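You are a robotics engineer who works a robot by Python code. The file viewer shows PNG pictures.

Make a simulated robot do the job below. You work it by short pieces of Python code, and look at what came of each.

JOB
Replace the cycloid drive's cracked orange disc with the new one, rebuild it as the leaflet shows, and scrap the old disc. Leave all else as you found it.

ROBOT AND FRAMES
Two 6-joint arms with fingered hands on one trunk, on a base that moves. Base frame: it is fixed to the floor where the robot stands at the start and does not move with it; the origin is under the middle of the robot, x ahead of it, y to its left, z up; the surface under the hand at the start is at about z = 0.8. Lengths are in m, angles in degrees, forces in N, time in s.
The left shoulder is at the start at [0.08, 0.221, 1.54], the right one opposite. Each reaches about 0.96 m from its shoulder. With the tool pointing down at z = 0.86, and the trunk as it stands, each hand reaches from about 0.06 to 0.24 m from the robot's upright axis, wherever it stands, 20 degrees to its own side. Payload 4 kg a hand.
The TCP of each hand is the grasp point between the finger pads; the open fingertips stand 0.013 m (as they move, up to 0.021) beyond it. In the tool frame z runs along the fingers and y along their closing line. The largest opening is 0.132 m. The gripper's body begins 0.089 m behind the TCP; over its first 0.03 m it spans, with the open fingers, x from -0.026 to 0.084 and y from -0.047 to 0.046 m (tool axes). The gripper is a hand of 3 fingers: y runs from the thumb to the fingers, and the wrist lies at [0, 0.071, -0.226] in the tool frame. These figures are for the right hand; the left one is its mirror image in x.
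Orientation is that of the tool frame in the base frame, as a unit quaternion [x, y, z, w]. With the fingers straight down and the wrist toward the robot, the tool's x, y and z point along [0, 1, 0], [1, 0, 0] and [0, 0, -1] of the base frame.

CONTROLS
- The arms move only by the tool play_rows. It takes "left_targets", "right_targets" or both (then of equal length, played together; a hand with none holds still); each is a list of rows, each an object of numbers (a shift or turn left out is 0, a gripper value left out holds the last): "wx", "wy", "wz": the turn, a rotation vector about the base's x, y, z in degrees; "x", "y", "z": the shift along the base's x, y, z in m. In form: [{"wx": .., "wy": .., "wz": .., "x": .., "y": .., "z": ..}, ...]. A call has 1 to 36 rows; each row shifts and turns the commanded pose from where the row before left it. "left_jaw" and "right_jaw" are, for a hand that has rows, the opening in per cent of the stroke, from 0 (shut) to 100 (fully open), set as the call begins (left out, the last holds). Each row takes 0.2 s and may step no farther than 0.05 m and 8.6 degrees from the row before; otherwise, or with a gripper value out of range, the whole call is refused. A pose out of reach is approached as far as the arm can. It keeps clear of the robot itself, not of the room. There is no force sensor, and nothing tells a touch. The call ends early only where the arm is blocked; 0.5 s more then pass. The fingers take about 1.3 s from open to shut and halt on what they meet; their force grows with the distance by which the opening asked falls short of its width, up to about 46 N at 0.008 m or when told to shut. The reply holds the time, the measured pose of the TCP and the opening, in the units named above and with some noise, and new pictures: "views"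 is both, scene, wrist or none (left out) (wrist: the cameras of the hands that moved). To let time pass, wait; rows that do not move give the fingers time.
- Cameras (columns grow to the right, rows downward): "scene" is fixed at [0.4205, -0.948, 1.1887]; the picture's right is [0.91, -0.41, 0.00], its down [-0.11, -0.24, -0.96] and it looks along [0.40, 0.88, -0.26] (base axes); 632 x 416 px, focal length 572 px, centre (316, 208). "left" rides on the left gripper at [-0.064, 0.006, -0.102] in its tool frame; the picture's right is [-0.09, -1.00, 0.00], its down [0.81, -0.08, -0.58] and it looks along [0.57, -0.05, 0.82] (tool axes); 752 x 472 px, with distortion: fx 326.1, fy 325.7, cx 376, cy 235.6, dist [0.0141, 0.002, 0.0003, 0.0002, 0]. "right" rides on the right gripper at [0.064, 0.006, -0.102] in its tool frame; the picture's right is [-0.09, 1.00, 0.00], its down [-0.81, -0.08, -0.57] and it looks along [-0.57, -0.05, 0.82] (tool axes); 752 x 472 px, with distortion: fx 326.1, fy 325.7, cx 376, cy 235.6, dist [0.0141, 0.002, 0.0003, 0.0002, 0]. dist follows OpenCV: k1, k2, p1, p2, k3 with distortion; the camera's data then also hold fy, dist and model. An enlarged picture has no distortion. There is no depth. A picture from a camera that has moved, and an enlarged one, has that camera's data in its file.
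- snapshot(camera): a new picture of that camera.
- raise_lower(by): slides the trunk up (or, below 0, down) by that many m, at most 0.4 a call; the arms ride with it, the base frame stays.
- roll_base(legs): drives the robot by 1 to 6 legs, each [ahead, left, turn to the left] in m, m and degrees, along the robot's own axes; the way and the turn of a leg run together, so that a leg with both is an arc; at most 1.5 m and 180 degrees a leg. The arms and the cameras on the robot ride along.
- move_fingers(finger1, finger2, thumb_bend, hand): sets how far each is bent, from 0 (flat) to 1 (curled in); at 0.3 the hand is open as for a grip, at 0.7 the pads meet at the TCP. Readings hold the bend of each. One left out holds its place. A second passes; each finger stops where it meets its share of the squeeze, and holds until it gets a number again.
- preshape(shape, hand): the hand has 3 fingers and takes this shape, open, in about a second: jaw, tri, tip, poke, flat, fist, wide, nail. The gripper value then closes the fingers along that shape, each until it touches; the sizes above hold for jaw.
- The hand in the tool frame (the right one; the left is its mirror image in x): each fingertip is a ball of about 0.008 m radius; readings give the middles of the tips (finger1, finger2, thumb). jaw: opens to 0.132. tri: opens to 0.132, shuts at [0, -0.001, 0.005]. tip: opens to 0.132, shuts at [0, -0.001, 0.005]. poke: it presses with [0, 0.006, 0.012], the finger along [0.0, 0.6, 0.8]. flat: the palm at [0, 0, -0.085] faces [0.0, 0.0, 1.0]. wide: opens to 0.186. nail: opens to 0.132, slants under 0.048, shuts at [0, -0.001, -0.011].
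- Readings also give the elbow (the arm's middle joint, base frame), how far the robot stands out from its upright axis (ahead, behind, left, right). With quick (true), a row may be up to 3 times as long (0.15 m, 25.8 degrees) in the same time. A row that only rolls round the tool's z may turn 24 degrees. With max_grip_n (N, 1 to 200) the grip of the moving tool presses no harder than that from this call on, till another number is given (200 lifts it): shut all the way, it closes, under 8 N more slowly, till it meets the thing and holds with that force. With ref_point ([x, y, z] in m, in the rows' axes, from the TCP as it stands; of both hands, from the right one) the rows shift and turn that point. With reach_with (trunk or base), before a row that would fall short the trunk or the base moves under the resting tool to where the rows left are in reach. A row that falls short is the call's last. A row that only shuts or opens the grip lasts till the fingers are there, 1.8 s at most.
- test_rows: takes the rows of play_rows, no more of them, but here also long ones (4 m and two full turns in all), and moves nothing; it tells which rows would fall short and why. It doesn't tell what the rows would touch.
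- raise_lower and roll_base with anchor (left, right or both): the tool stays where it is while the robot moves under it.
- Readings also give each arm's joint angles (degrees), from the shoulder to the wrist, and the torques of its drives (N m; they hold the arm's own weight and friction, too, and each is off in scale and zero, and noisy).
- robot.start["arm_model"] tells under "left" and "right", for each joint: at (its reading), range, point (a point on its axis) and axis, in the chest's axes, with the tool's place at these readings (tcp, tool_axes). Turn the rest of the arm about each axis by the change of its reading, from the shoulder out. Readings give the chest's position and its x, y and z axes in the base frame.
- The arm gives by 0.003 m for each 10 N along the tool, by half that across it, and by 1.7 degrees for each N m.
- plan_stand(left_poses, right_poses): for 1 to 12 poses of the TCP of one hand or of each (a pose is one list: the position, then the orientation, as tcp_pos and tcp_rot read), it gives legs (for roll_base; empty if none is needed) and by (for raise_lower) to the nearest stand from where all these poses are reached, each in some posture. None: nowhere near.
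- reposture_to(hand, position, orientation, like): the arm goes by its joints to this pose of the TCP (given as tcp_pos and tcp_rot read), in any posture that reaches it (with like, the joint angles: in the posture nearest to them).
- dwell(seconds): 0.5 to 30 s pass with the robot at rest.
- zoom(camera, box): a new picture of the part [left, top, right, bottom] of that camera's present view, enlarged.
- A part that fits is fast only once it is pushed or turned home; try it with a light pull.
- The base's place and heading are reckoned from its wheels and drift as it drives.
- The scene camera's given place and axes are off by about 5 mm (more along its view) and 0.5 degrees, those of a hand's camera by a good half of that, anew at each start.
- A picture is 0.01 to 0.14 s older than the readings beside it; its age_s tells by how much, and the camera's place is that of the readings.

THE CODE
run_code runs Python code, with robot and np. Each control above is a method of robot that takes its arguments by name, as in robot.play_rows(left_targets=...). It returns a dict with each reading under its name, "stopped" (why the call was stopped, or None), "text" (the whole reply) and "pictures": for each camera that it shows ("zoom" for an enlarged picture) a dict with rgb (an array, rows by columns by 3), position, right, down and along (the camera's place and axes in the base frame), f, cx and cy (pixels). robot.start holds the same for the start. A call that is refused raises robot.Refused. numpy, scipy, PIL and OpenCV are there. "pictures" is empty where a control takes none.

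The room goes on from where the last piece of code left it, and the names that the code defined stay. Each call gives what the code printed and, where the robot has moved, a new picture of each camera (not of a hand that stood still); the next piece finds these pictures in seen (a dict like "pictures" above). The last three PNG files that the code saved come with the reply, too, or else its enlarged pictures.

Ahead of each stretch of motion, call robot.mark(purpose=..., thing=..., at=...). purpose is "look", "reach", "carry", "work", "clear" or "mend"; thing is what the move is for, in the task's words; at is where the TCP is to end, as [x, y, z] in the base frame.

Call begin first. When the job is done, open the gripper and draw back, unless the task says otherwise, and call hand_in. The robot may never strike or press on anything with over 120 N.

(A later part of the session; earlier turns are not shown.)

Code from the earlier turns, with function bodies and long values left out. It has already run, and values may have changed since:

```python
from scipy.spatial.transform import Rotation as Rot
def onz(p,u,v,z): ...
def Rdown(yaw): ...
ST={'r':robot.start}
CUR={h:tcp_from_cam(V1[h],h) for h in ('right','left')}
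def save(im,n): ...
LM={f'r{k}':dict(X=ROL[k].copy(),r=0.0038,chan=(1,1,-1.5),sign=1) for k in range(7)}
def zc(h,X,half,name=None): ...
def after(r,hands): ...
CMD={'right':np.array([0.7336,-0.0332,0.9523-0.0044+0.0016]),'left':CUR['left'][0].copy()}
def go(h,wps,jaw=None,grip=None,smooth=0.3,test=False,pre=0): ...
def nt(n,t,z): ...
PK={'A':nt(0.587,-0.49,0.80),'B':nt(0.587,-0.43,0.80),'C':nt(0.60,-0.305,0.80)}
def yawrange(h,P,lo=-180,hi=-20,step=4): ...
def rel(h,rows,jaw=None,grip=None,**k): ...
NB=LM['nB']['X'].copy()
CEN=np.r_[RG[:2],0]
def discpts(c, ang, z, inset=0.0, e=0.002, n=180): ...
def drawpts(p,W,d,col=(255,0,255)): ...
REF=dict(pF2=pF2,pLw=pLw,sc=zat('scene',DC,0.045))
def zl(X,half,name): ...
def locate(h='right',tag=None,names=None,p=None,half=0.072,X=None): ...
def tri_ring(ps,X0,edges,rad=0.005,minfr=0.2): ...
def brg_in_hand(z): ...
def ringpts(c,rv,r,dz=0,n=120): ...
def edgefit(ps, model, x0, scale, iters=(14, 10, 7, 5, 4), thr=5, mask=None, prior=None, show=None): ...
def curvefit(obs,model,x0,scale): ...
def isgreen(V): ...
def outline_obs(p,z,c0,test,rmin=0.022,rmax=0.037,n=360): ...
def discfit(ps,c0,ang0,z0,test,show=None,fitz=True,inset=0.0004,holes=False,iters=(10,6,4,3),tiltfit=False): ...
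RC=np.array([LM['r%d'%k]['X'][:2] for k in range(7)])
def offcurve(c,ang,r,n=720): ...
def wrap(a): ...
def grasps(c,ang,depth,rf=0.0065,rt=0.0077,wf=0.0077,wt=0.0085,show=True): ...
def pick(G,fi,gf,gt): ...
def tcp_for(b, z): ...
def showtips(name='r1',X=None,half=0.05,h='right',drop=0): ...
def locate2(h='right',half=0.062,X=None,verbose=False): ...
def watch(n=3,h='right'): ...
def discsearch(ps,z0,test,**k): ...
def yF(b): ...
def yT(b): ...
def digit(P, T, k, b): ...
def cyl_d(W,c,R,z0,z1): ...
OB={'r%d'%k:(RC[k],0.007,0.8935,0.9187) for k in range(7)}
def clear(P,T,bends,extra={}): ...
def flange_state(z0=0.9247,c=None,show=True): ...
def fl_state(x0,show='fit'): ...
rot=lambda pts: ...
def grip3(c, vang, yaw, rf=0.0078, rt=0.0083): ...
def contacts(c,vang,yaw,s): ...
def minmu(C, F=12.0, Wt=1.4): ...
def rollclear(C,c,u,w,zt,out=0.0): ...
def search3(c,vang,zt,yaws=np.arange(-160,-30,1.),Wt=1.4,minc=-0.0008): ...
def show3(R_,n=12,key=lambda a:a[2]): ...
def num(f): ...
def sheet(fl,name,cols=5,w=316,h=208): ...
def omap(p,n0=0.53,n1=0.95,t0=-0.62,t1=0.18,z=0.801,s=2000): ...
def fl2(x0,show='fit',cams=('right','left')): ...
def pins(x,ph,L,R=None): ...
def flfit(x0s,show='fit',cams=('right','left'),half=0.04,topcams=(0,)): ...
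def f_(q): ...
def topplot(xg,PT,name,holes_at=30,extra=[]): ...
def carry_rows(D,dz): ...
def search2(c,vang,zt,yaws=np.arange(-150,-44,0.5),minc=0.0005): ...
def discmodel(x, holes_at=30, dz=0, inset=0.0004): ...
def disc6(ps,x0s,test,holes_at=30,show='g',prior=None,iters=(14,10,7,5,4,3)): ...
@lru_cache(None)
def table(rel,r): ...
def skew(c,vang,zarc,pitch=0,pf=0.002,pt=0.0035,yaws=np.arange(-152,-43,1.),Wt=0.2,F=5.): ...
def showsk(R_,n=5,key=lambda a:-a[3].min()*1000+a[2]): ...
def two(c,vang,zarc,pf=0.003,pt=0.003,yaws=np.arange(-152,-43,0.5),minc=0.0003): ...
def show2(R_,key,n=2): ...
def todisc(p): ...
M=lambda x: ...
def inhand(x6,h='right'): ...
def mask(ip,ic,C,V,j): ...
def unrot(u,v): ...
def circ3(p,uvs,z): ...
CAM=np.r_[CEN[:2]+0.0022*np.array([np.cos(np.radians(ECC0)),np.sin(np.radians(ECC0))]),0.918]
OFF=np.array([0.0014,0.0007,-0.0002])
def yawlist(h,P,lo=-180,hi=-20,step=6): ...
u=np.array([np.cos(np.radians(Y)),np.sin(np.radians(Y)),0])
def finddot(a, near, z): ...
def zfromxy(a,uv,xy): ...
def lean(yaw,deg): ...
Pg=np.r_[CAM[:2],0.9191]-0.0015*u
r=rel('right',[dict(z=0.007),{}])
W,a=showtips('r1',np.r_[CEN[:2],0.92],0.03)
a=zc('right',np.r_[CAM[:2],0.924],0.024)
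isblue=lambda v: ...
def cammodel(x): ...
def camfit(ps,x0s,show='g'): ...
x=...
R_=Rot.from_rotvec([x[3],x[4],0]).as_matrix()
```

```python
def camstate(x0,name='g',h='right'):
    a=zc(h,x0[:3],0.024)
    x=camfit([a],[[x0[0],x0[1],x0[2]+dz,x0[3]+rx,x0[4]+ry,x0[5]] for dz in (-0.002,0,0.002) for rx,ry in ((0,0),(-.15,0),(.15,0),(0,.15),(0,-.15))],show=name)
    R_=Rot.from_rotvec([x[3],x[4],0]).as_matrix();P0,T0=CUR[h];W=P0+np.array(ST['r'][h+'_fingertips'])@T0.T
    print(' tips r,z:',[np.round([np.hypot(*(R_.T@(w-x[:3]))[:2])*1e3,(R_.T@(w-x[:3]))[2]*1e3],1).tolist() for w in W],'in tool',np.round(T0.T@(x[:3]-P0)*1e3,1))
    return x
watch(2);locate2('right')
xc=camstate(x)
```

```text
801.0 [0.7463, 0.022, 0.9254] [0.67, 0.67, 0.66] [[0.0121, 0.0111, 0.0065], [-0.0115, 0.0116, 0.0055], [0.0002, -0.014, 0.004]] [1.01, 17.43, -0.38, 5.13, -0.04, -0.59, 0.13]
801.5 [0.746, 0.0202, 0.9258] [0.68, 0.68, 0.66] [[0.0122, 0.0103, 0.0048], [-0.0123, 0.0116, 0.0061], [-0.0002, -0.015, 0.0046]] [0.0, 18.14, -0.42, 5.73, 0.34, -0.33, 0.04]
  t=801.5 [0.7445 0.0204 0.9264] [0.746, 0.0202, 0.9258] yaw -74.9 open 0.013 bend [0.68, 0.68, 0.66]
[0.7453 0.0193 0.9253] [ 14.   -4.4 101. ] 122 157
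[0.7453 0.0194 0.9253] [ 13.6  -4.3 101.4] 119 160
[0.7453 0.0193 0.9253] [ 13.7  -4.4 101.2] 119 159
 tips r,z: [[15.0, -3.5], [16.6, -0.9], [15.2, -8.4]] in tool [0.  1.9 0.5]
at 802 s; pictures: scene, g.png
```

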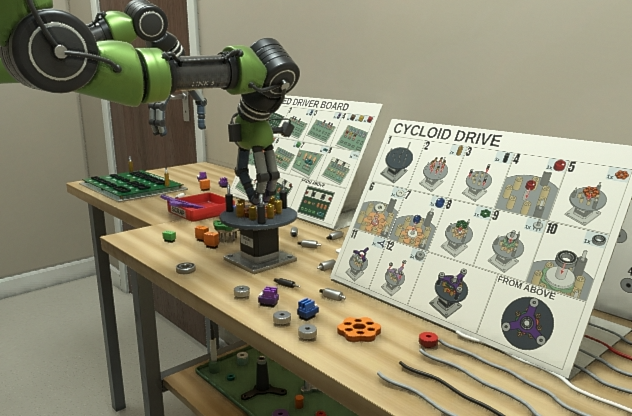

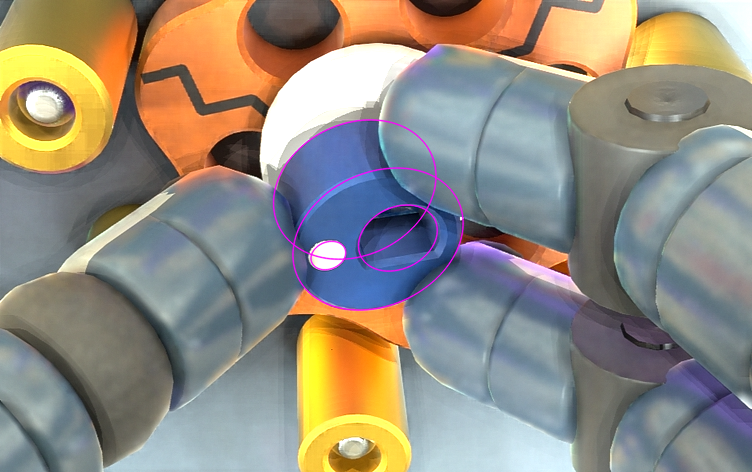

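```python
r=rel('right',[dict(z=0.012),dict(z=0.026)])
locate2('right');print(ST['loc'],CUR['right'][0]-Pg,r['right_bend'],r['right_fingertips'],r['right_joint torques'])
xc=camstate(xc+np.r_[0,0,0.038,0,0,0])
```

```text
t=802.5 [0.7455 0.0227 0.9624] [0.7465, 0.0222, 0.9632] yaw -74.9 open 0.0129 bend [0.69, 0.68, 0.66]
('r0 r1 r2 r6 p0 p1 p2 p3 p6', [1.5, 1.5, 4.1]) [ 0.0007 -0.0003  0.0436] [0.69, 0.68, 0.66] [[0.0124, 0.0094, 0.0059], [-0.0123, 0.0116, 0.0061], [-0.0002, -0.015, 0.0046]] [0.78, 18.79, -0.7, 5.5, 0.23, -0.37, 0.11]
[0.7461 0.0201 0.9632] [ 17.3 -11.1  96.6] 100 152
[0.7461 0.0201 0.9633] [ 17.3 -11.2  96.5] 100 149
[0.7461 0.0201 0.9633] [ 17.3 -11.1  96.4] 98 149
 tips r,z: [[14.1, -6.8], [17.0, 0.1], [14.9, -9.5]] in tool [ 0.1  2.  -0.4]
at 803 s; pictures: scene, right, g.png
```

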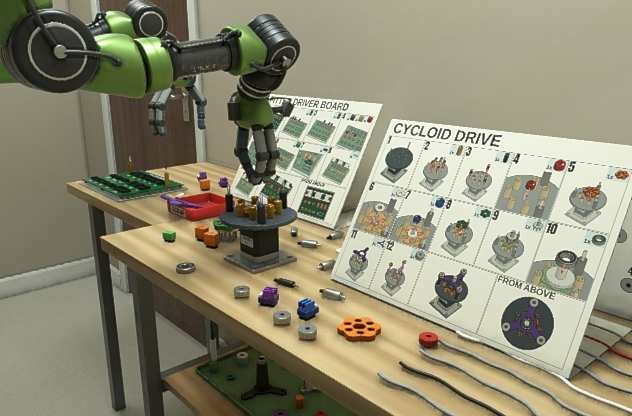

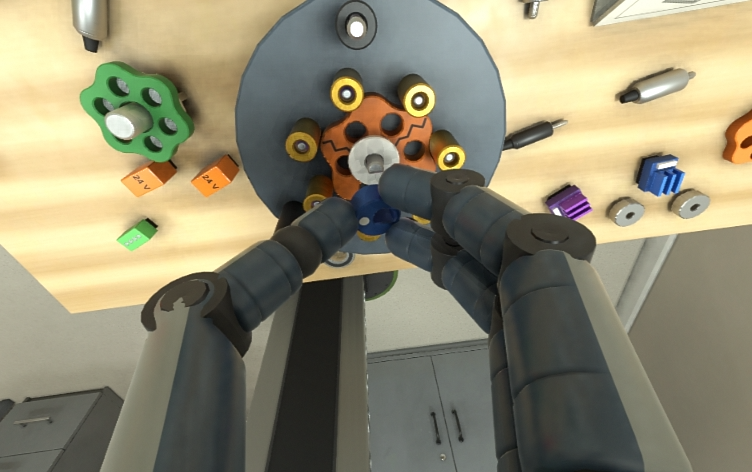

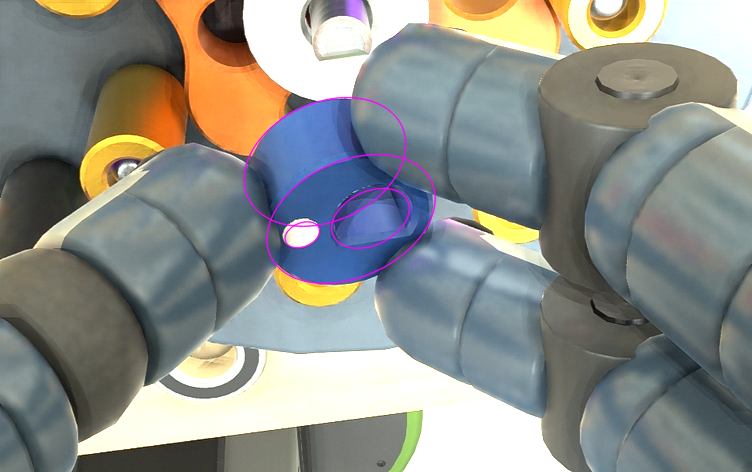

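```python
Pe=np.r_[PK['cam'][:2],0.8143]-0.002*u
D=Pe-OFF-CMD['right'];d=D[:2]/np.linalg.norm(D[:2]);L=np.linalg.norm(D[:2]);print(D,L)
hs=np.array([0.0495,0.0495,0.040,0.015]);hs=np.r_[hs,L-hs.sum(),0,0]
zs=np.array([0.003,0,-0.028,-0.047,-0.048]);rem=D[2]-zs.sum();zs=np.r_[zs,rem*0.85,rem*0.15]
rows=[dict(x=d[0]*h_,y=d[1]*h_,z=z_) for h_,z_ in zip(hs,zs)];print(np.round(np.hypot(hs,zs),4))
assert np.hypot(hs,zs).max()<=0.05
r=rel('right',rows)
print(r['right_bend'],r['right_fingertips'],r['right_joint torques'])
xc=camstate(xc+np.r_[D,0,0,0])
```

```text
[-0.1298  0.0893 -0.1498] 0.15756419522330908
[0.0496 0.0495 0.0488 0.0493 0.0481 0.0253 0.0045]
  t=804.5 [0.6142 0.1106 0.8139] [0.6143, 0.1105, 0.8164] yaw -74.9 open 0.0127 bend [0.69, 0.68, 0.66]
[0.69, 0.68, 0.66] [[0.0124, 0.0094, 0.0059], [-0.0123, 0.0116, 0.0061], [-0.0002, -0.015, 0.0046]] [0.78, 12.15, -0.22, 4.62, 0.18, -0.15, -0.02]
[0.6075 0.1047 0.7969] [  6.4 -20.1  35.3] 46 65
[0.6217 0.1111 0.826 ] [ 22.  -16.2 107.9] 40 57
[0.6173 0.1084 0.8149] [ 23.9 -11.   24.4] 40 64
 tips r,z: [[23.9, 3.7], [7.7, 12.6], [22.0, 7.6]] in tool [-7.9  2.9 17.2]
at 805 s; pictures: scene, right, g.png
```

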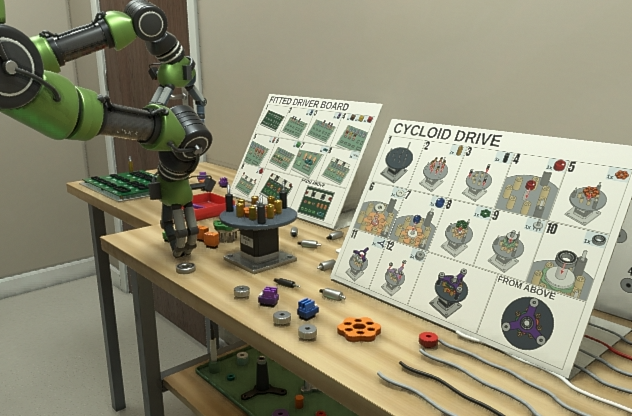

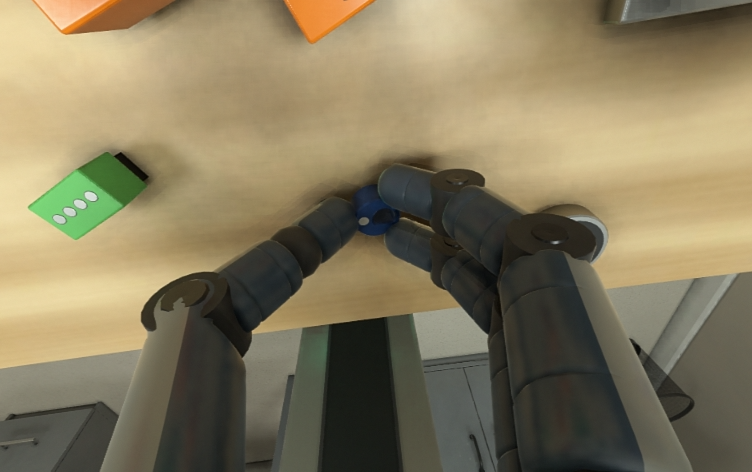

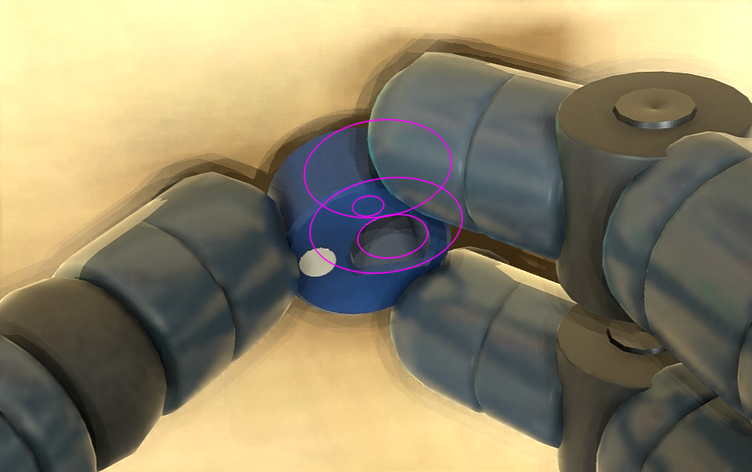

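```python
robot.mark(purpose='clear',thing='blue cam',at=(Pe+[0,0,0.03]).tolist())
r=rel('right',[{},{},{},dict(z=0.008),dict(z=0.022)],jaw=0.03)
a=zc('right',PK['cam'],0.03,'r1')
xc=camfit([a],[[PK['cam'][0]+dx,PK['cam'][1]+dy,0.811,0,0,np.radians(100)] for dx in (-.002,0,.002) for dy in (-.002,0,.002)])
```

```text
t=806.9 [0.6146 0.1122 0.8444] [0.6146, 0.1108, 0.8448] yaw -74.9 open 0.0314 bend [0.61, 0.61, 0.6]
[0.6132 0.1092 0.8082] [-5.3 21.  75.8] 73 111
[0.6129 0.109  0.8074] [ -4.9  21.2 109.7] 69 99
[0.6135 0.1093 0.8089] [-5.7 20.9 75.7] 68 105
at 807 s; pictures: scene, right, r1.png, g.png
```

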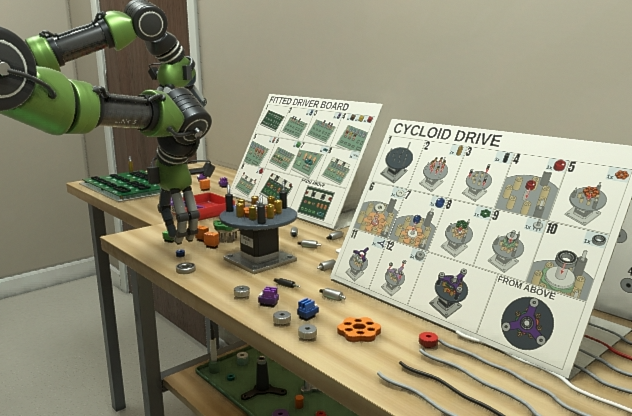

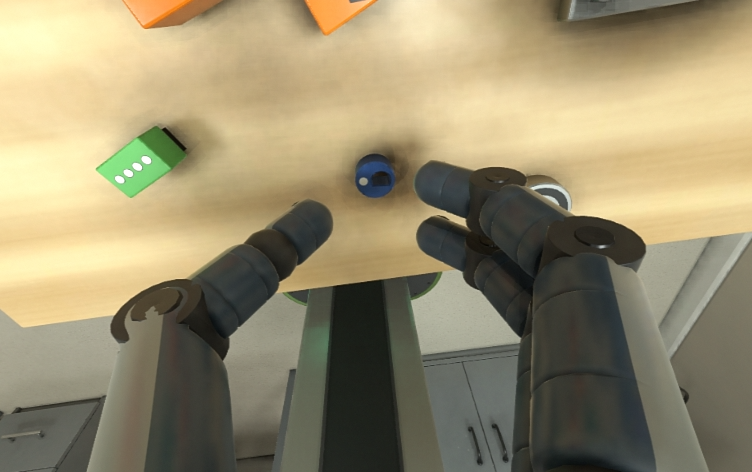

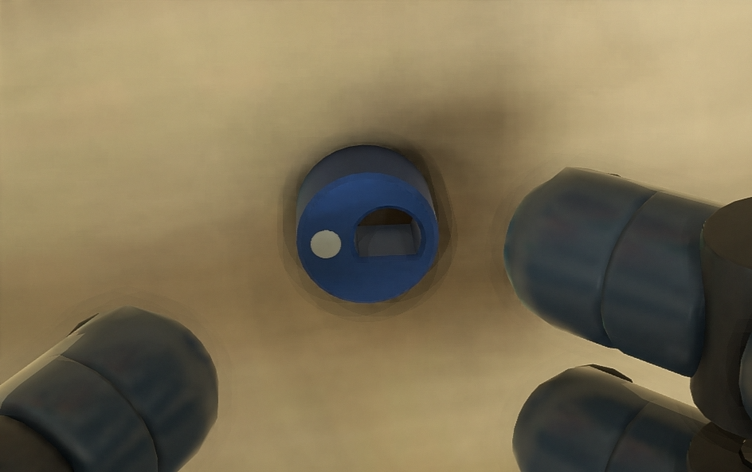

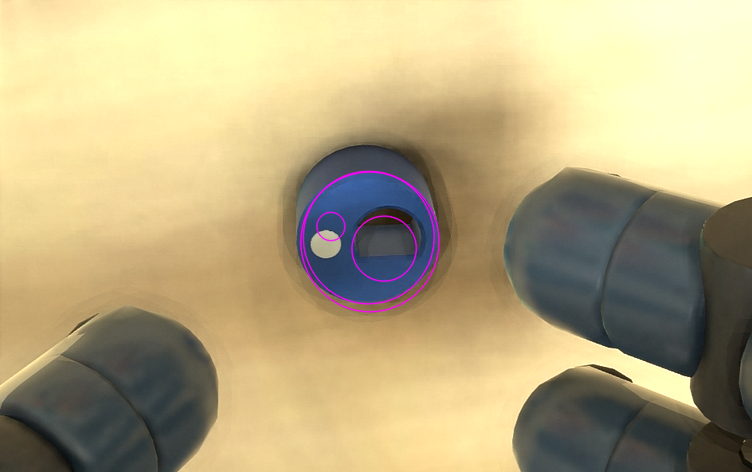

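```python
ct=onz(a,367.5,238,0.8104);dt=onz(a,326,244,0.811);PK['cam']=np.r_[ct[:2],0.811];PK['cam_dot']=np.degrees(np.arctan2(*(dt-ct)[1::-1]));print(PK['cam'],PK['cam_dot'])
Y=-73.3;u=np.array([np.cos(np.radians(Y)),np.sin(np.radians(Y)),0])
Pw=np.r_[CEN[:2],0.9145]-0.0014*u
print(clear(Pw,Rdown(Y),[0.615]*3));print(clear(Pw,lean(Y,1.5),[0.622]*3));print(clear(Pw,Rdown(Y),[0.648]*3))
robot.mark(purpose='reach',thing='white washer',at=Pw.tolist())
c0=CMD['right']
r=go('right',[(np.r_[c0[:2]+[0.02,-0.014],0.955],None,0.22),(np.r_[0.69,0.058,0.972],Y,0.22),(Pw-OFF+[0,0,0.05],Y,0.15),(Pw-OFF+[0,0,0.028],Y,0.08)],jaw=0.025,smooth=0.25)
locate2('right');print(ST['loc'],CUR['right'][0]-Pw,r['right_bend'],r['right_fingertips'],r['right_joint torques'])
a=zc('right',np.r_[CEN[:2],0.905],0.04,'r1')
locate2('left');b=zc('left',np.r_[CEN[:2],0.905],0.03);save(np.ascontiguousarray(np.rot90(b['rgb'],2)),'l1')
```

```text
[0.6149 0.1099 0.811 ] 103.90380618198687
r6 0.6 r0 1.8 plate 9.6 | r6 0.6 r5 1.8 stA 7.0 | r2 0.9 r3 0.9 plate 10.0
r6 1.5 r0 1.8 plate 10.1 | r6 1.5 r5 1.8 stA 7.8 | r2 1.1 r3 1.1 plate 9.4
r0 1.8 r6 2.5 plate 9.5 | r5 1.8 r6 2.5 stA 7.8 | r2 2.7 r3 2.7 plate 9.9
  t=809.4 [0.7437 0.0188 0.9432] [0.7446, 0.0196, 0.942] yaw -73.5 open 0.0251 bend [0.63, 0.62, 0.62]
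('r0 r1 r2 r4 p0 p1 p2', [2.1, 2.4, 2.7]) [-0.0009 -0.      0.0276] [0.63, 0.62, 0.62] [[0.0117, 0.0203, 0.0049], [-0.0123, 0.0208, 0.0045], [0.0005, -0.0214, 0.0038]] [0.0, 18.72, -0.53, 5.03, 0.11, -0.19, -0.05]
at 809 s; pictures: scene, right, r1.png, l1.png
```

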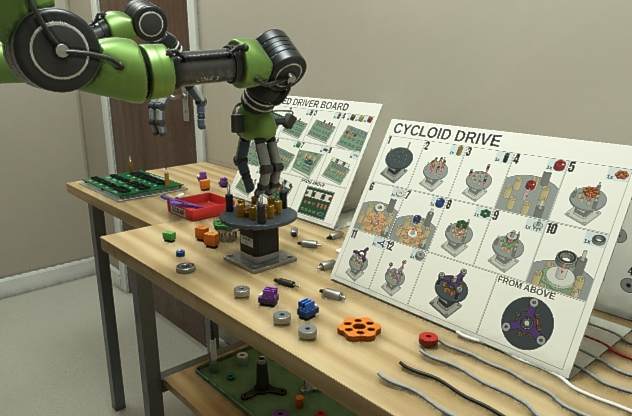

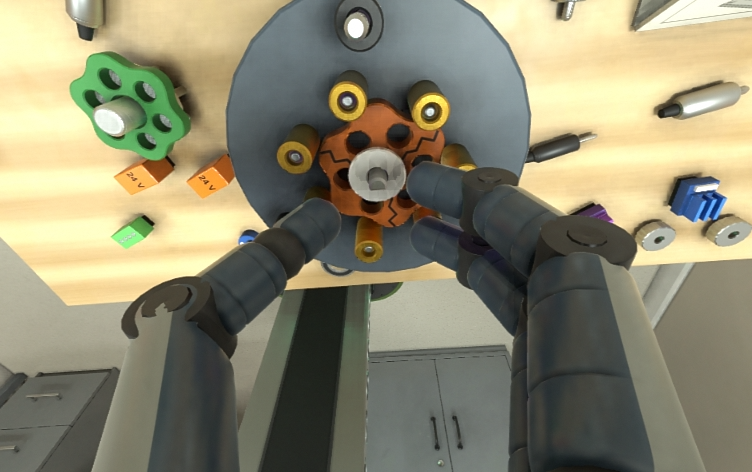

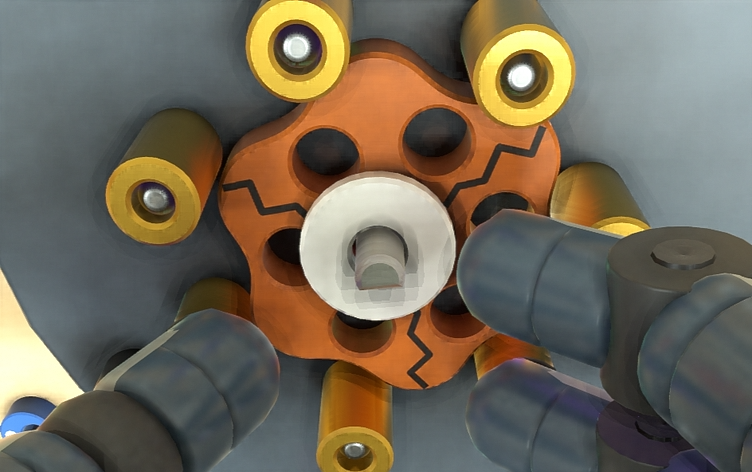

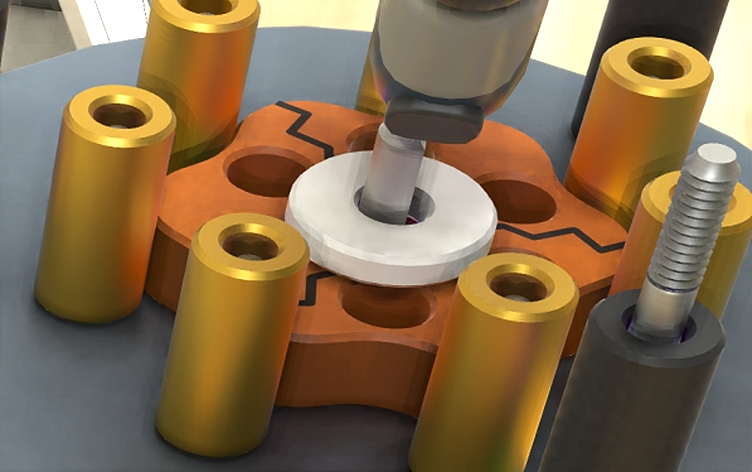

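```python
isorange=lambda v:(v[...,0]>v[...,1]+45)&(v[...,1]>v[...,2]+10)&(v[...,1]<0.66*v[...,0])
xo=disc6([a,b],[[CEN[0]+0.0006,CEN[1]-0.0019,0.903,0,0,np.radians(va)] for va in (-76,-70)],isorange,holes_at=0,show='g0')
iswhite=lambda v:(v.min(-1)>120)&(v.max(-1)-v.min(-1)<35)
def wmodel(x): return [ringpts(x[:3],x[3:5],0.013,-0.0005),ringpts(x[:3],x[3:5],0.013,-0.0035),ringpts(x[:3],x[3:5],0.0048,-0.0003)]
def wfit(ps,x0s,show='g'):
    def mask(ip,ic,C,V,j):
        n=len(j);k=V.shape[1]
        a_=V[np.arange(n),np.clip(j-10,0,k-1)];b_=V[np.arange(n),np.clip(j+10,0,k-1)]
        return iswhite(a_)^iswhite(b_)
    res=[edgefit(ps,wmodel,np.array(x0,float),[.001]*3+[.03]*2,iters=(14,10,7,5,4,3),thr=2.5,mask=mask) for x0 in x0s]
    res.sort(key=lambda a:-a[1])
    for x,n,N in res[:2]: print(x[:3],np.round(np.degrees(x[3:]),1),n,N)
    x=res[0][0];ims=[]
    for p in ps:
        im=p['rgb'].copy()
        for C_ in wmodel(x): drawpts(p,C_,im)
        ims.append(im)
    if show: save(np.vstack(ims),show)
    return x
xw=wfit([a,b],[[CEN[0],CEN[1],0.9075,0,0]])
```

```text
[0.7463 0.0154 0.9035] [ -0.2  -0.1 -68.6] 227 458
[0.7463 0.0154 0.9035] [ -0.1  -0.1 -68.6] 222 461
[0.7457 0.019  0.9086] [ 0.1 -0.6] 273 331
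at 809 s; pictures: g0.png, g.png
```

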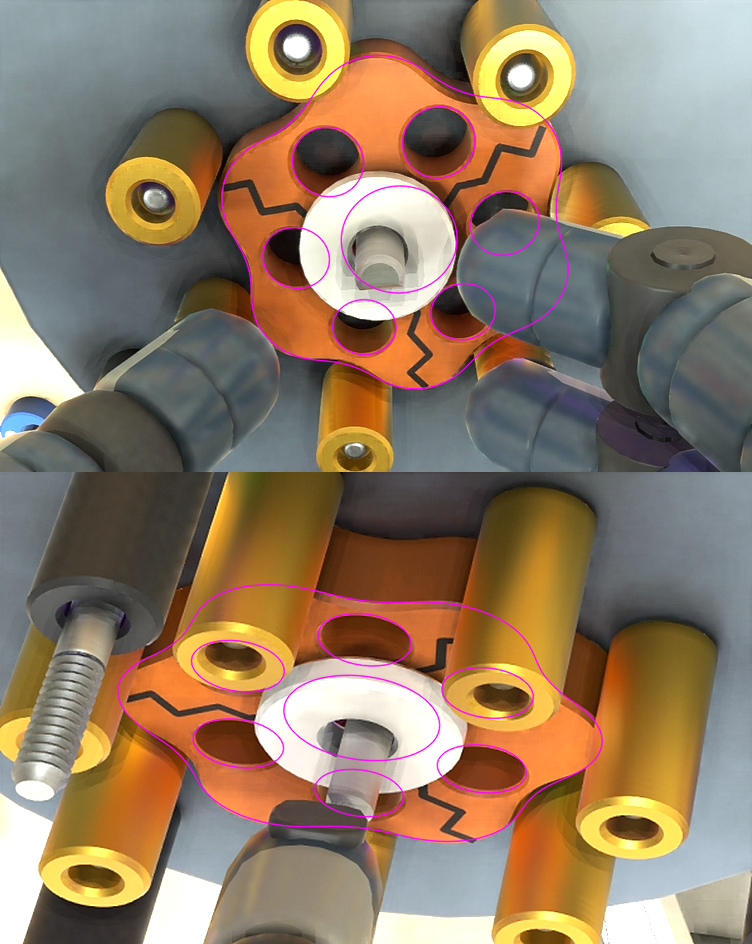

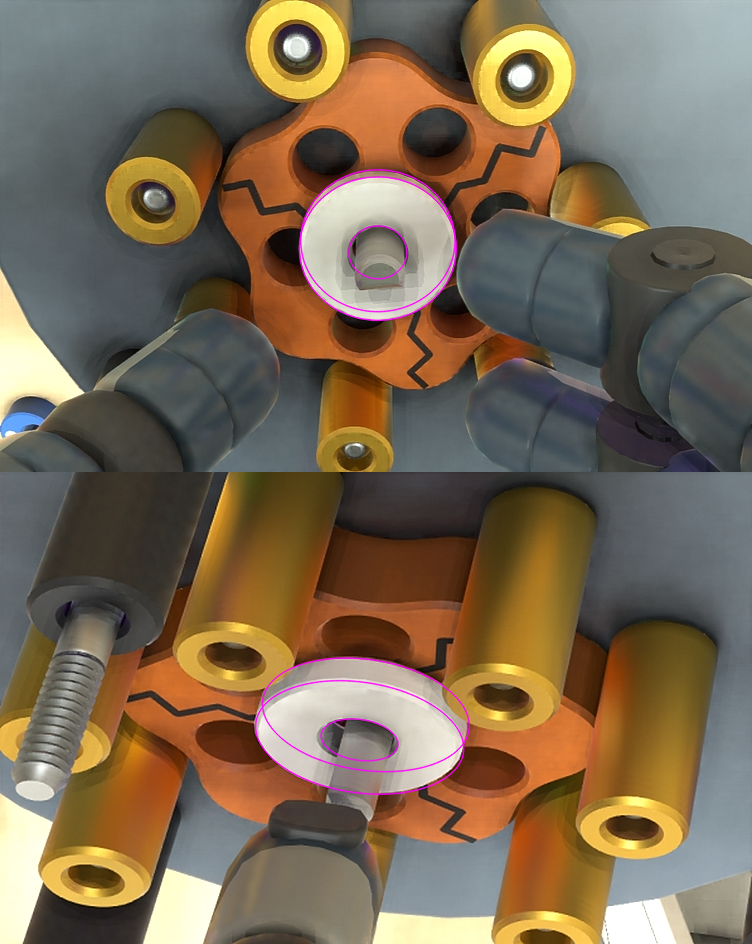

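```python
OFF=CUR['right'][0]-CMD['right'];print(OFF)
OFF=np.array([0.0008,0.0007,-0.0004])
Pw=np.r_[xw[:2],0.9138]-0.0012*u
r=go('right',[(Pw-OFF+[0,0,0.008],lean(Y,1.5),0.06),(Pw-OFF,None,0.025)],smooth=0.2)
locate2('right');print(ST['loc'],CUR['right'][0]-Pw,r['right_bend'],r['right_fingertips'],r['right_joint torques'])
W,a=showtips('r1',np.r_[CEN[:2],0.91],0.035);print(W,np.linalg.norm(W[:,:2]-xw[:2],axis=1))
b=zl(np.r_[CEN[:2],0.908],0.03,'l1')
```

```text
[ 0.0005  0.0007 -0.0006]
  t=810.8 [0.7462 0.0204 0.9168] [0.7457, 0.0202, 0.9169] yaw -73.2 open 0.0252 bend [0.63, 0.62, 0.62]
('r0 r1 r2 r4 r5 sC p0 p1 p2', [3.6, 16.6, 20.5]) [0.0001 0.0009 0.0022] [0.63, 0.62, 0.62] [[0.0117, 0.0203, 0.0049], [-0.0123, 0.0208, 0.0045], [0.0, -0.0201, 0.0043]] [2.01, 16.08, -0.73, 3.7, -0.33, 0.04, -0.14]
[[ 0.7626  0.0049  0.9115]
 [ 0.7397 -0.0025  0.9121]
 [ 0.7397  0.0402  0.9113]] [0.022  0.0223 0.0221]
at 811 s; pictures: scene, right, r1.png, l1.png
```

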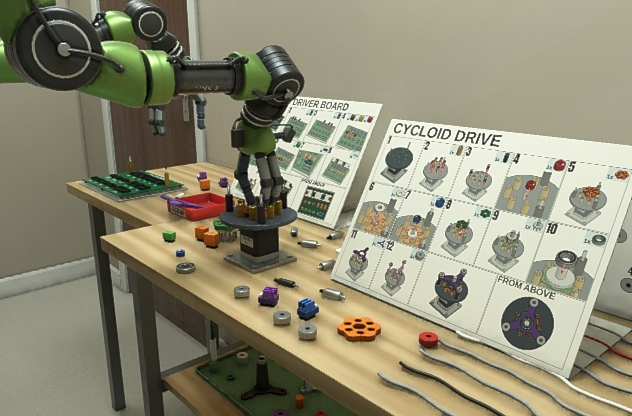

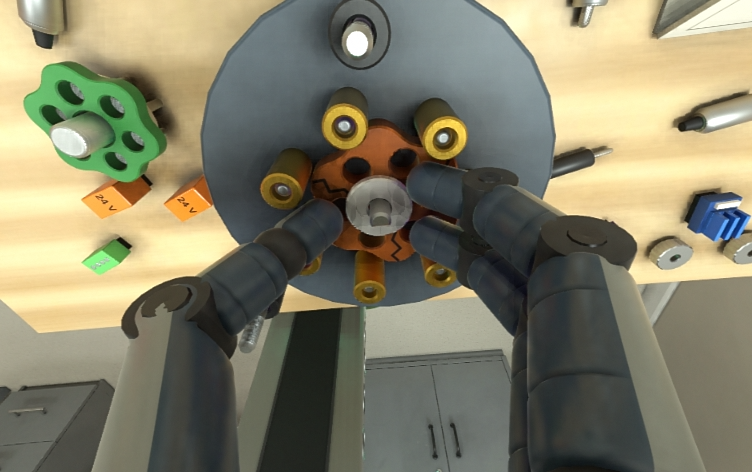

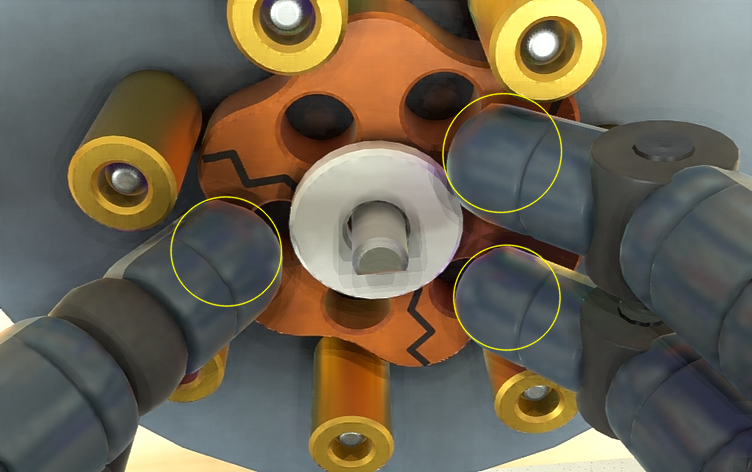

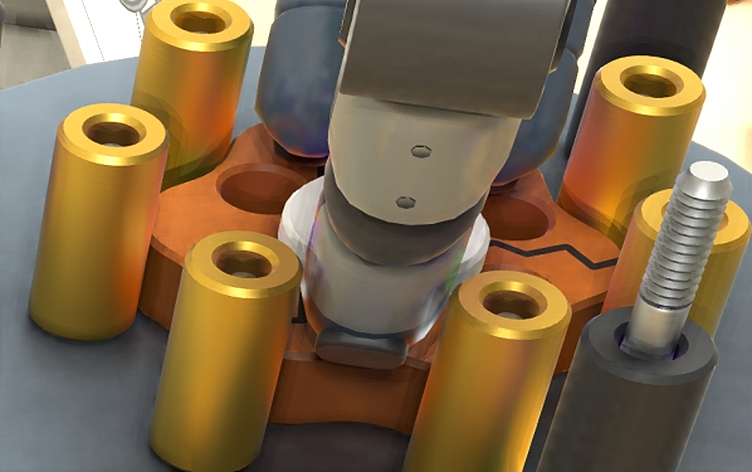

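```python
r=robot.move_fingers(finger1=0.655,finger2=0.655,thumb_bend=0.652,hand='right');after(r,['right'])
locate2('right');print(ST['loc'],CUR['right'][0]-Pw,r['right_bend'],r['right_fingertips'],r['right_joint torques'])
W,a=showtips('r0',np.r_[CEN[:2],0.91],0.03);print(W,np.linalg.norm(W[:,:2]-xw[:2],axis=1))
robot.mark(purpose='carry',thing='white washer',at=[float(NB[0]),float(NB[1]),0.94])
r=rel('right',[dict(z=0.008),{}])
locate2('right');print(ST['loc'],CUR['right'][0]-Pw,r['right_bend'],r['right_fingertips'],r['right_joint torques'])
W,a=showtips('r1',np.r_[CEN[:2],0.912],0.03);print(W,np.linalg.norm(W[:,:2]-xw[:2],axis=1))
b=zl(np.r_[CEN[:2],0.908],0.03,'l1')
```

```text
t=812.2 [0.7457 0.0204 0.9156] [0.7473, 0.0209, 0.9172] yaw -73.4 open 0.0213 bend [0.65, 0.64, 0.64]
('r0 r1 r2 r4 p0 p1 p2', [2.5, 3.2, 4.0]) [0.0011 0.0008 0.0018] [0.65, 0.64, 0.64] [[0.0124, 0.0162, 0.0061], [-0.0117, 0.017, 0.0051], [-0.0001, -0.018, 0.0023]] [1.57, 14.62, -0.31, 3.92, -0.4, -0.42, 0.03]
[[0.7631 0.0088 0.9099]
 [0.7402 0.0012 0.911 ]
 [0.7413 0.0381 0.9128]] [0.0201 0.0187 0.0196]
  t=813.3 [0.7459 0.0198 0.9212] [0.7463, 0.0183, 0.9225] yaw -73.3 open 0.0212 bend [0.65, 0.65, 0.65]
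('r0 r1 r2 r4 p0 p1 p2', [1.5, 2.8, 3.2]) [ 0.0001 -0.0003  0.0077] [0.65, 0.65, 0.65] [[0.0124, 0.0162, 0.0061], [-0.012, 0.0154, 0.006], [0.0009, -0.0177, 0.0044]] [-0.13, 19.46, -0.59, 5.11, 0.21, -0.19, 0.0]
[[0.7621 0.0078 0.9158]
 [0.7385 0.0015 0.916 ]
 [0.7413 0.037  0.9166]] [0.0198 0.019  0.0185]
at 813 s; pictures: scene, right, r0.png, r1.png, l1.png
```

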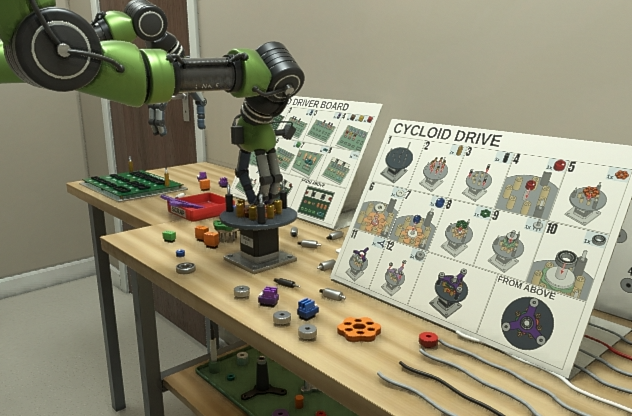

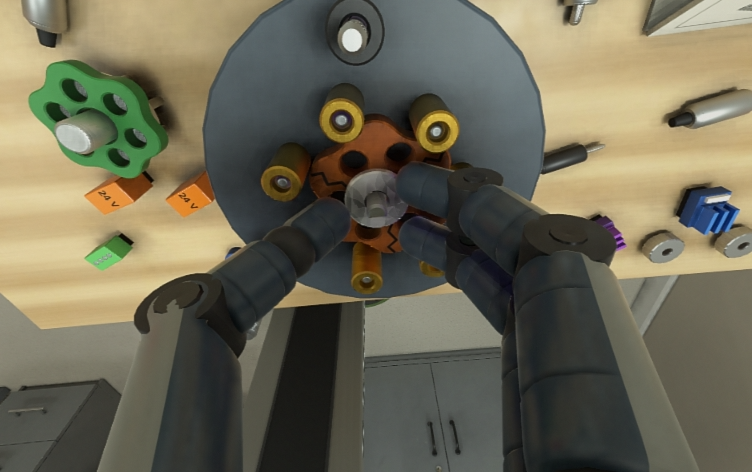

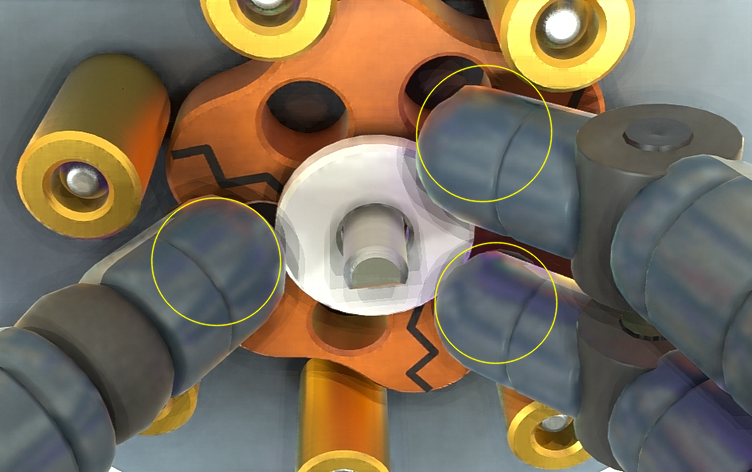

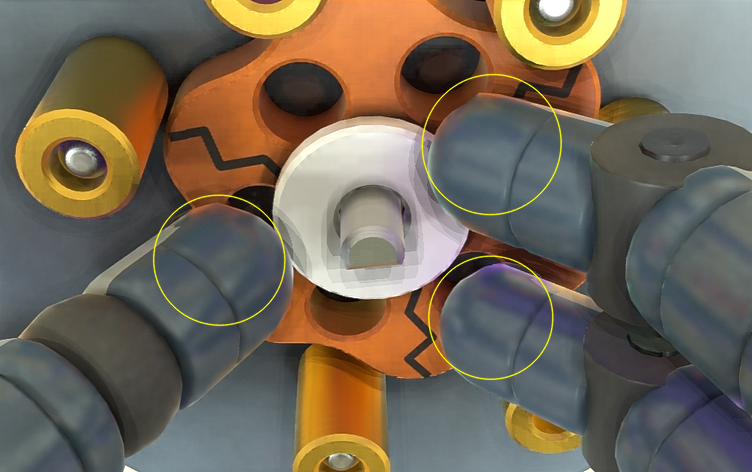

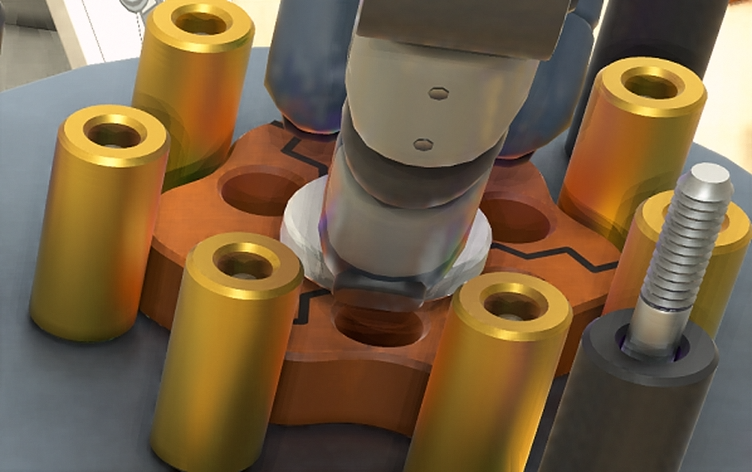

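```python
def uv_(Y): return np.array([np.cos(np.radians(Y)),np.sin(np.radians(Y)),0])
ex={'washer':(xw[:2],0.0128,0.9046,0.9084),'shaft':(CEN[:2],0.00375,0.9,0.9155),'orange':(xo[:2],0.029,0.894,0.9035)}
OB0=dict(OB)
for Y_ in (-80,-73.3,-66,-60,-54):
    P_=np.r_[RC[6],0.9188]-0.0015*uv_(Y_)
    print(Y_,clear(P_,lean(Y_,1.5),[0.66,0.66,0.66],ex))
    print('    ',clear(P_,lean(Y_,1.5),[0.70,0.70,0.676],ex))
print(yawrange('right',np.r_[RC[6],0.92]))
for X in (nt(0.70,0.03,0.826),nt(0.71,0.04,0.826),nt(0.69,0.05,0.826)):
    print(X,yawrange('right',X,step=2))
a=zc('right',np.r_[RC[1],0.915],0.012,'r1')
print(LM['r1'],LM['p1'])
```

```text
-80 r6 3.2 plate 14.2 orange 15.1 | spA 1.3 r6 3.2 stA 5.1 | washer 1.4 r6 2.3 orange 3.8
     r6 -0.9 orange 9.9 r0 12.8 | r6 -0.9 spA 0.6 stA 4.1 | r6 -0.3 washer 3.4 orange 3.8
-73.3 r6 3.2 plate 14.2 orange 14.3 | r6 3.2 spA 3.2 stA 7.0 | washer 1.3 r6 2.3 orange 3.8
     r6 -0.9 orange 9.1 r0 11.2 | r6 -0.9 spA 3.3 stA 7.0 | r6 -0.3 washer 3.3 orange 3.8
-66 r6 3.2 orange 13.4 plate 14.2 | r6 3.2 spA 5.0 stA 8.8 | washer 1.5 r6 2.3 orange 3.8
     r6 -0.9 orange 8.2 r0 9.6 | r6 -0.9 spA 4.9 stA 8.7 | r6 -0.3 washer 3.4 orange 3.8
-60 r6 3.2 orange 12.5 r0 12.6 | r6 3.2 spA 6.5 stA 10.3 | washer 1.9 r6 2.3 orange 3.8
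     r6 -0.9 orange 7.5 r0 8.3 | r6 -0.9 spA 5.9 stA 9.7 | r6 -0.3 washer 3.8 orange 3.8
-54 r6 3.2 r0 10.8 orange 11.6 | r6 3.2 spA 8.2 stA 12.0 | r6 2.3 washer 2.6 orange 3.8
     r6 -0.9 orange 6.7 r0 7.1 | r6 -0.9 spA 6.6 stA 10.4 | r6 -0.3 orange 3.8 washer 4.3
(-180, -36, 34)
[0.6588 0.2386 0.826 ] (-180, -48, 47)
[0.6653 0.2512 0.826 ] (-180, -58, 42)
[0.6433 0.2547 0.826 ] (-180, -46, 47)
{'X': array([0.7772, 0.0365, 0.9188]), 'r': 0.0038, 'chan': (1, 1, -1.5), 'sign': 1, 'edges': [(0.00393, 1, (0.7, 0.7, -0.6)), (0.00636, -1, (0.7, 0.7, -0.6))], 'sig': 0.0003} {'X': array([0.7772, 0.0365, 0.9155]), 'edges': [(0.0016, -1, (0, 0.3, 1.2))], 'minfr': 0.55, 'sig': 0.0001}
at 813 s; pictures: r1.png
```

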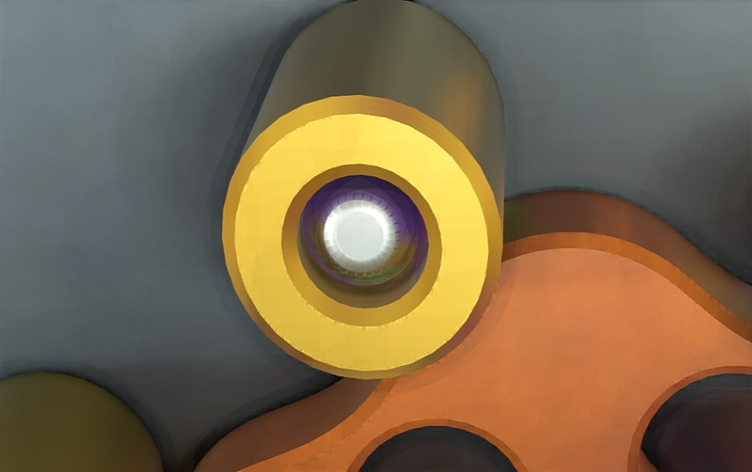

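```python
Y=-68;u=uv_(Y)
Pr=np.r_[RC[6],0.9188]-0.0015*u
robot.mark(purpose='reach',thing='brass roller (to free the disc)',at=Pr.tolist())
c0=CMD['right']
r=go('right',[(np.r_[c0[:2],0.938],None,0.08),(np.r_[(Pr-OFF)[:2],0.938],lean(Y,1.5),0.08),(Pr-OFF+[0,0,0.015],None,0.04)],jaw=0.013,smooth=0.2)
locate2('right');print(ST['loc'],CUR['right'][0]-Pr,r['right_bend'],r['right_fingertips'],r['right_joint torques'])
W,a=showtips('r1',np.r_[RC[6],0.919],0.035);print(W,np.linalg.norm(W[:,:2]-RC[6],axis=1))
```

```text
t=814.7 [ 0.7551 -0.016   0.9338] [0.7572, -0.0163, 0.9348] yaw -67.9 open 0.0125 bend [0.67, 0.66, 0.66]
('r0 r1 r2 r3 r5 p0 p1 p2 p6', [1.7, 3.4, 16.2]) [ 0.0001 -0.0007  0.0148] [0.67, 0.66, 0.66] [[0.0121, 0.014, 0.0053], [-0.0122, 0.0139, 0.0047], [-0.0003, -0.0157, 0.0042]] [0.52, 20.24, -0.38, 5.11, 0.09, -0.35, -0.01]
[[ 0.7723 -0.0237  0.9286]
 [ 0.7497 -0.0327  0.9293]
 [ 0.7496 -0.0008  0.9291]] [0.0179 0.0181 0.0164]
at 815 s; pictures: scene, right, r1.png
```

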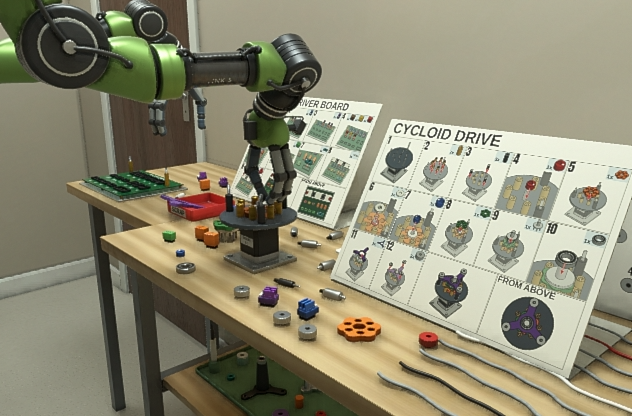

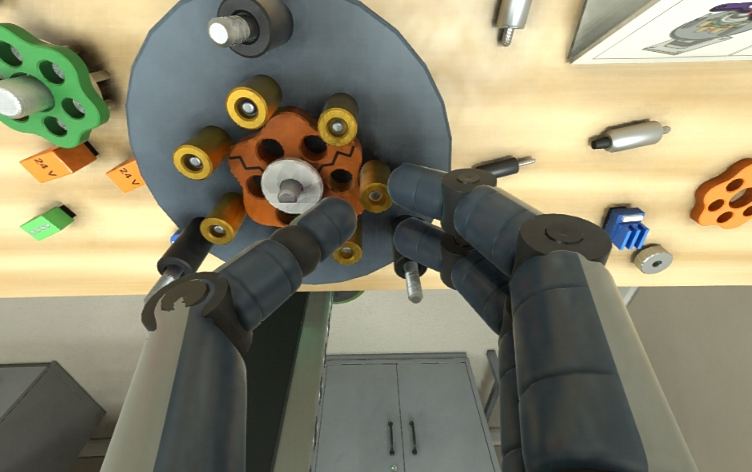

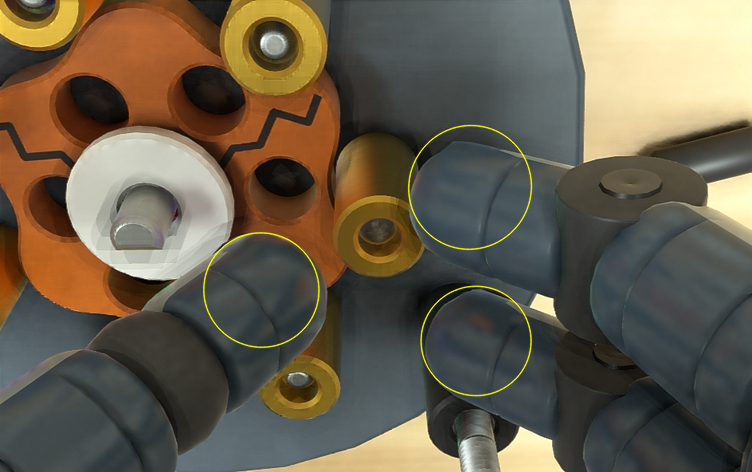

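```python
r6=onz(a,381,233,0.9186);print(r6,r6[:2]-RC[6])
OFF=np.array([0.0009,0.0001,-0.0005])
Pr=np.r_[(r6[:2]+RC[6])/2,0.9185]-0.0017*u
r=go('right',[(Pr-OFF,None,0.04)],smooth=0.2)
locate2('right');print(ST['loc'],CUR['right'][0]-Pr,r['right_bend'],r['right_fingertips'],r['right_joint torques'])
W,a=showtips('r1',np.r_[RC[6],0.915],0.03);print(W,np.linalg.norm(W[:,:2]-r6[:2],axis=1))
```

```text
[ 0.7575 -0.0161  0.9186] [ 0.0013 -0.0003]
  t=815.6 [ 0.7577 -0.0145  0.9187] [0.7578, -0.0157, 0.9199] yaw -67.9 open 0.0125 bend [0.67, 0.66, 0.66]
('r0 r1 r2 r3 r5 p0 p1 p6', [2.8, 5.3, 6.8]) [ 0.0007 -0.0002  0.0005] [0.67, 0.66, 0.66] [[0.0121, 0.014, 0.0053], [-0.0122, 0.0139, 0.0047], [-0.0003, -0.0157, 0.0042]] [0.9, 20.11, -0.5, 4.87, 0.14, -0.27, -0.01]
[[ 0.7734 -0.0231  0.9139]
 [ 0.7508 -0.0321  0.9147]
 [ 0.7507 -0.0002  0.9145]] [0.0173 0.0173 0.0173]
at 816 s; pictures: scene, right, r1.png
```

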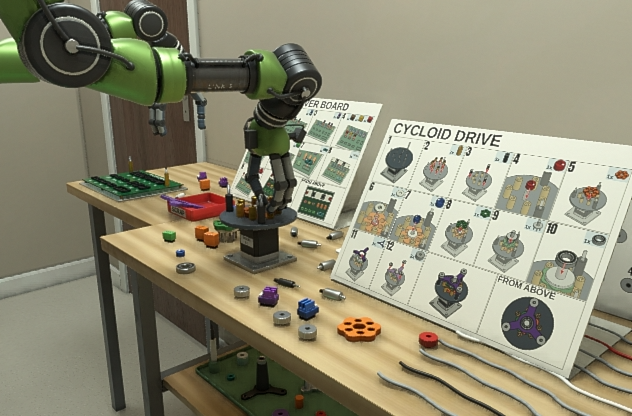

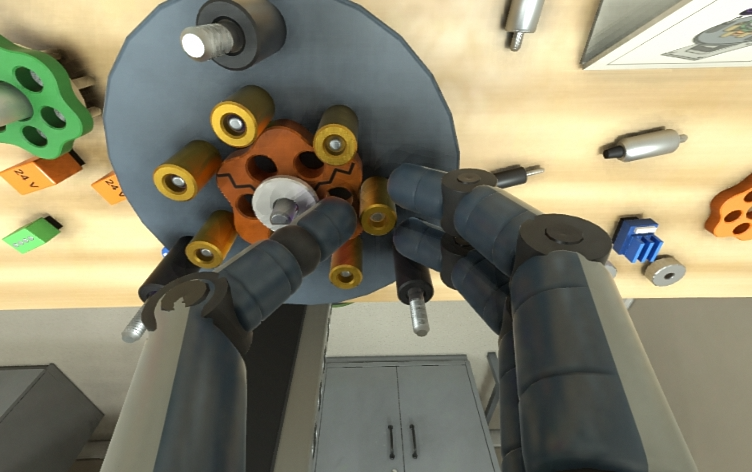

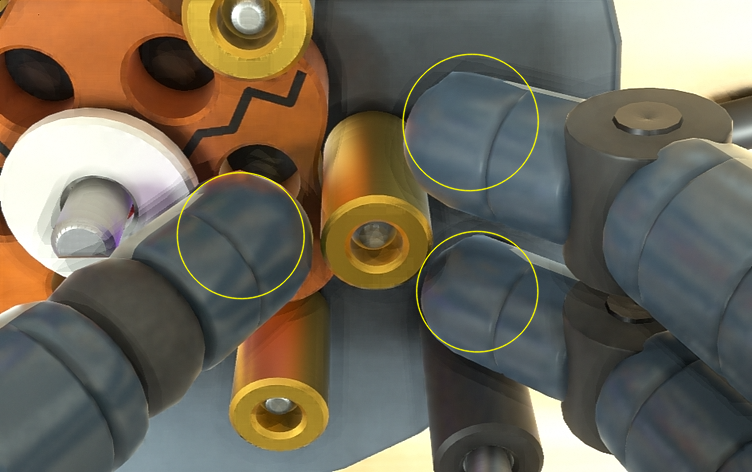

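```python
r=robot.move_fingers(finger1=0.70,finger2=0.70,thumb_bend=0.678,hand='right');after(r,['right'])
locate2('right');print(ST['loc'],CUR['right'][0]-Pr,r['right_bend'],r['right_fingertips'],r['right_joint torques'])
W,a=showtips('r1',np.r_[RC[6],0.915],0.025);print(W,np.linalg.norm(W[:,:2]-r6[:2],axis=1))
```

```text
t=817.0 [ 0.7576 -0.0146  0.9186] [0.7577, -0.0159, 0.9197] yaw -67.9 open 0.0099 bend [0.7, 0.7, 0.67]
('r0 r1 r2 r3 r5 p0 p1 p6', [3.3, 3.4, 14.6]) [ 0.0005 -0.0003  0.    ] [0.7, 0.7, 0.67] [[0.0127, 0.0084, 0.005], [-0.0121, 0.008, 0.005], [-0.0006, -0.0143, 0.0041]] [0.15, 19.94, -0.71, 5.05, 0.2, -0.36, -0.02]
[[ 0.7716 -0.0178  0.9136]
 [ 0.7485 -0.0267  0.9138]
 [ 0.7508 -0.0017  0.9141]] [0.0143 0.0139 0.0159]
at 817 s; pictures: scene, r1.png
```

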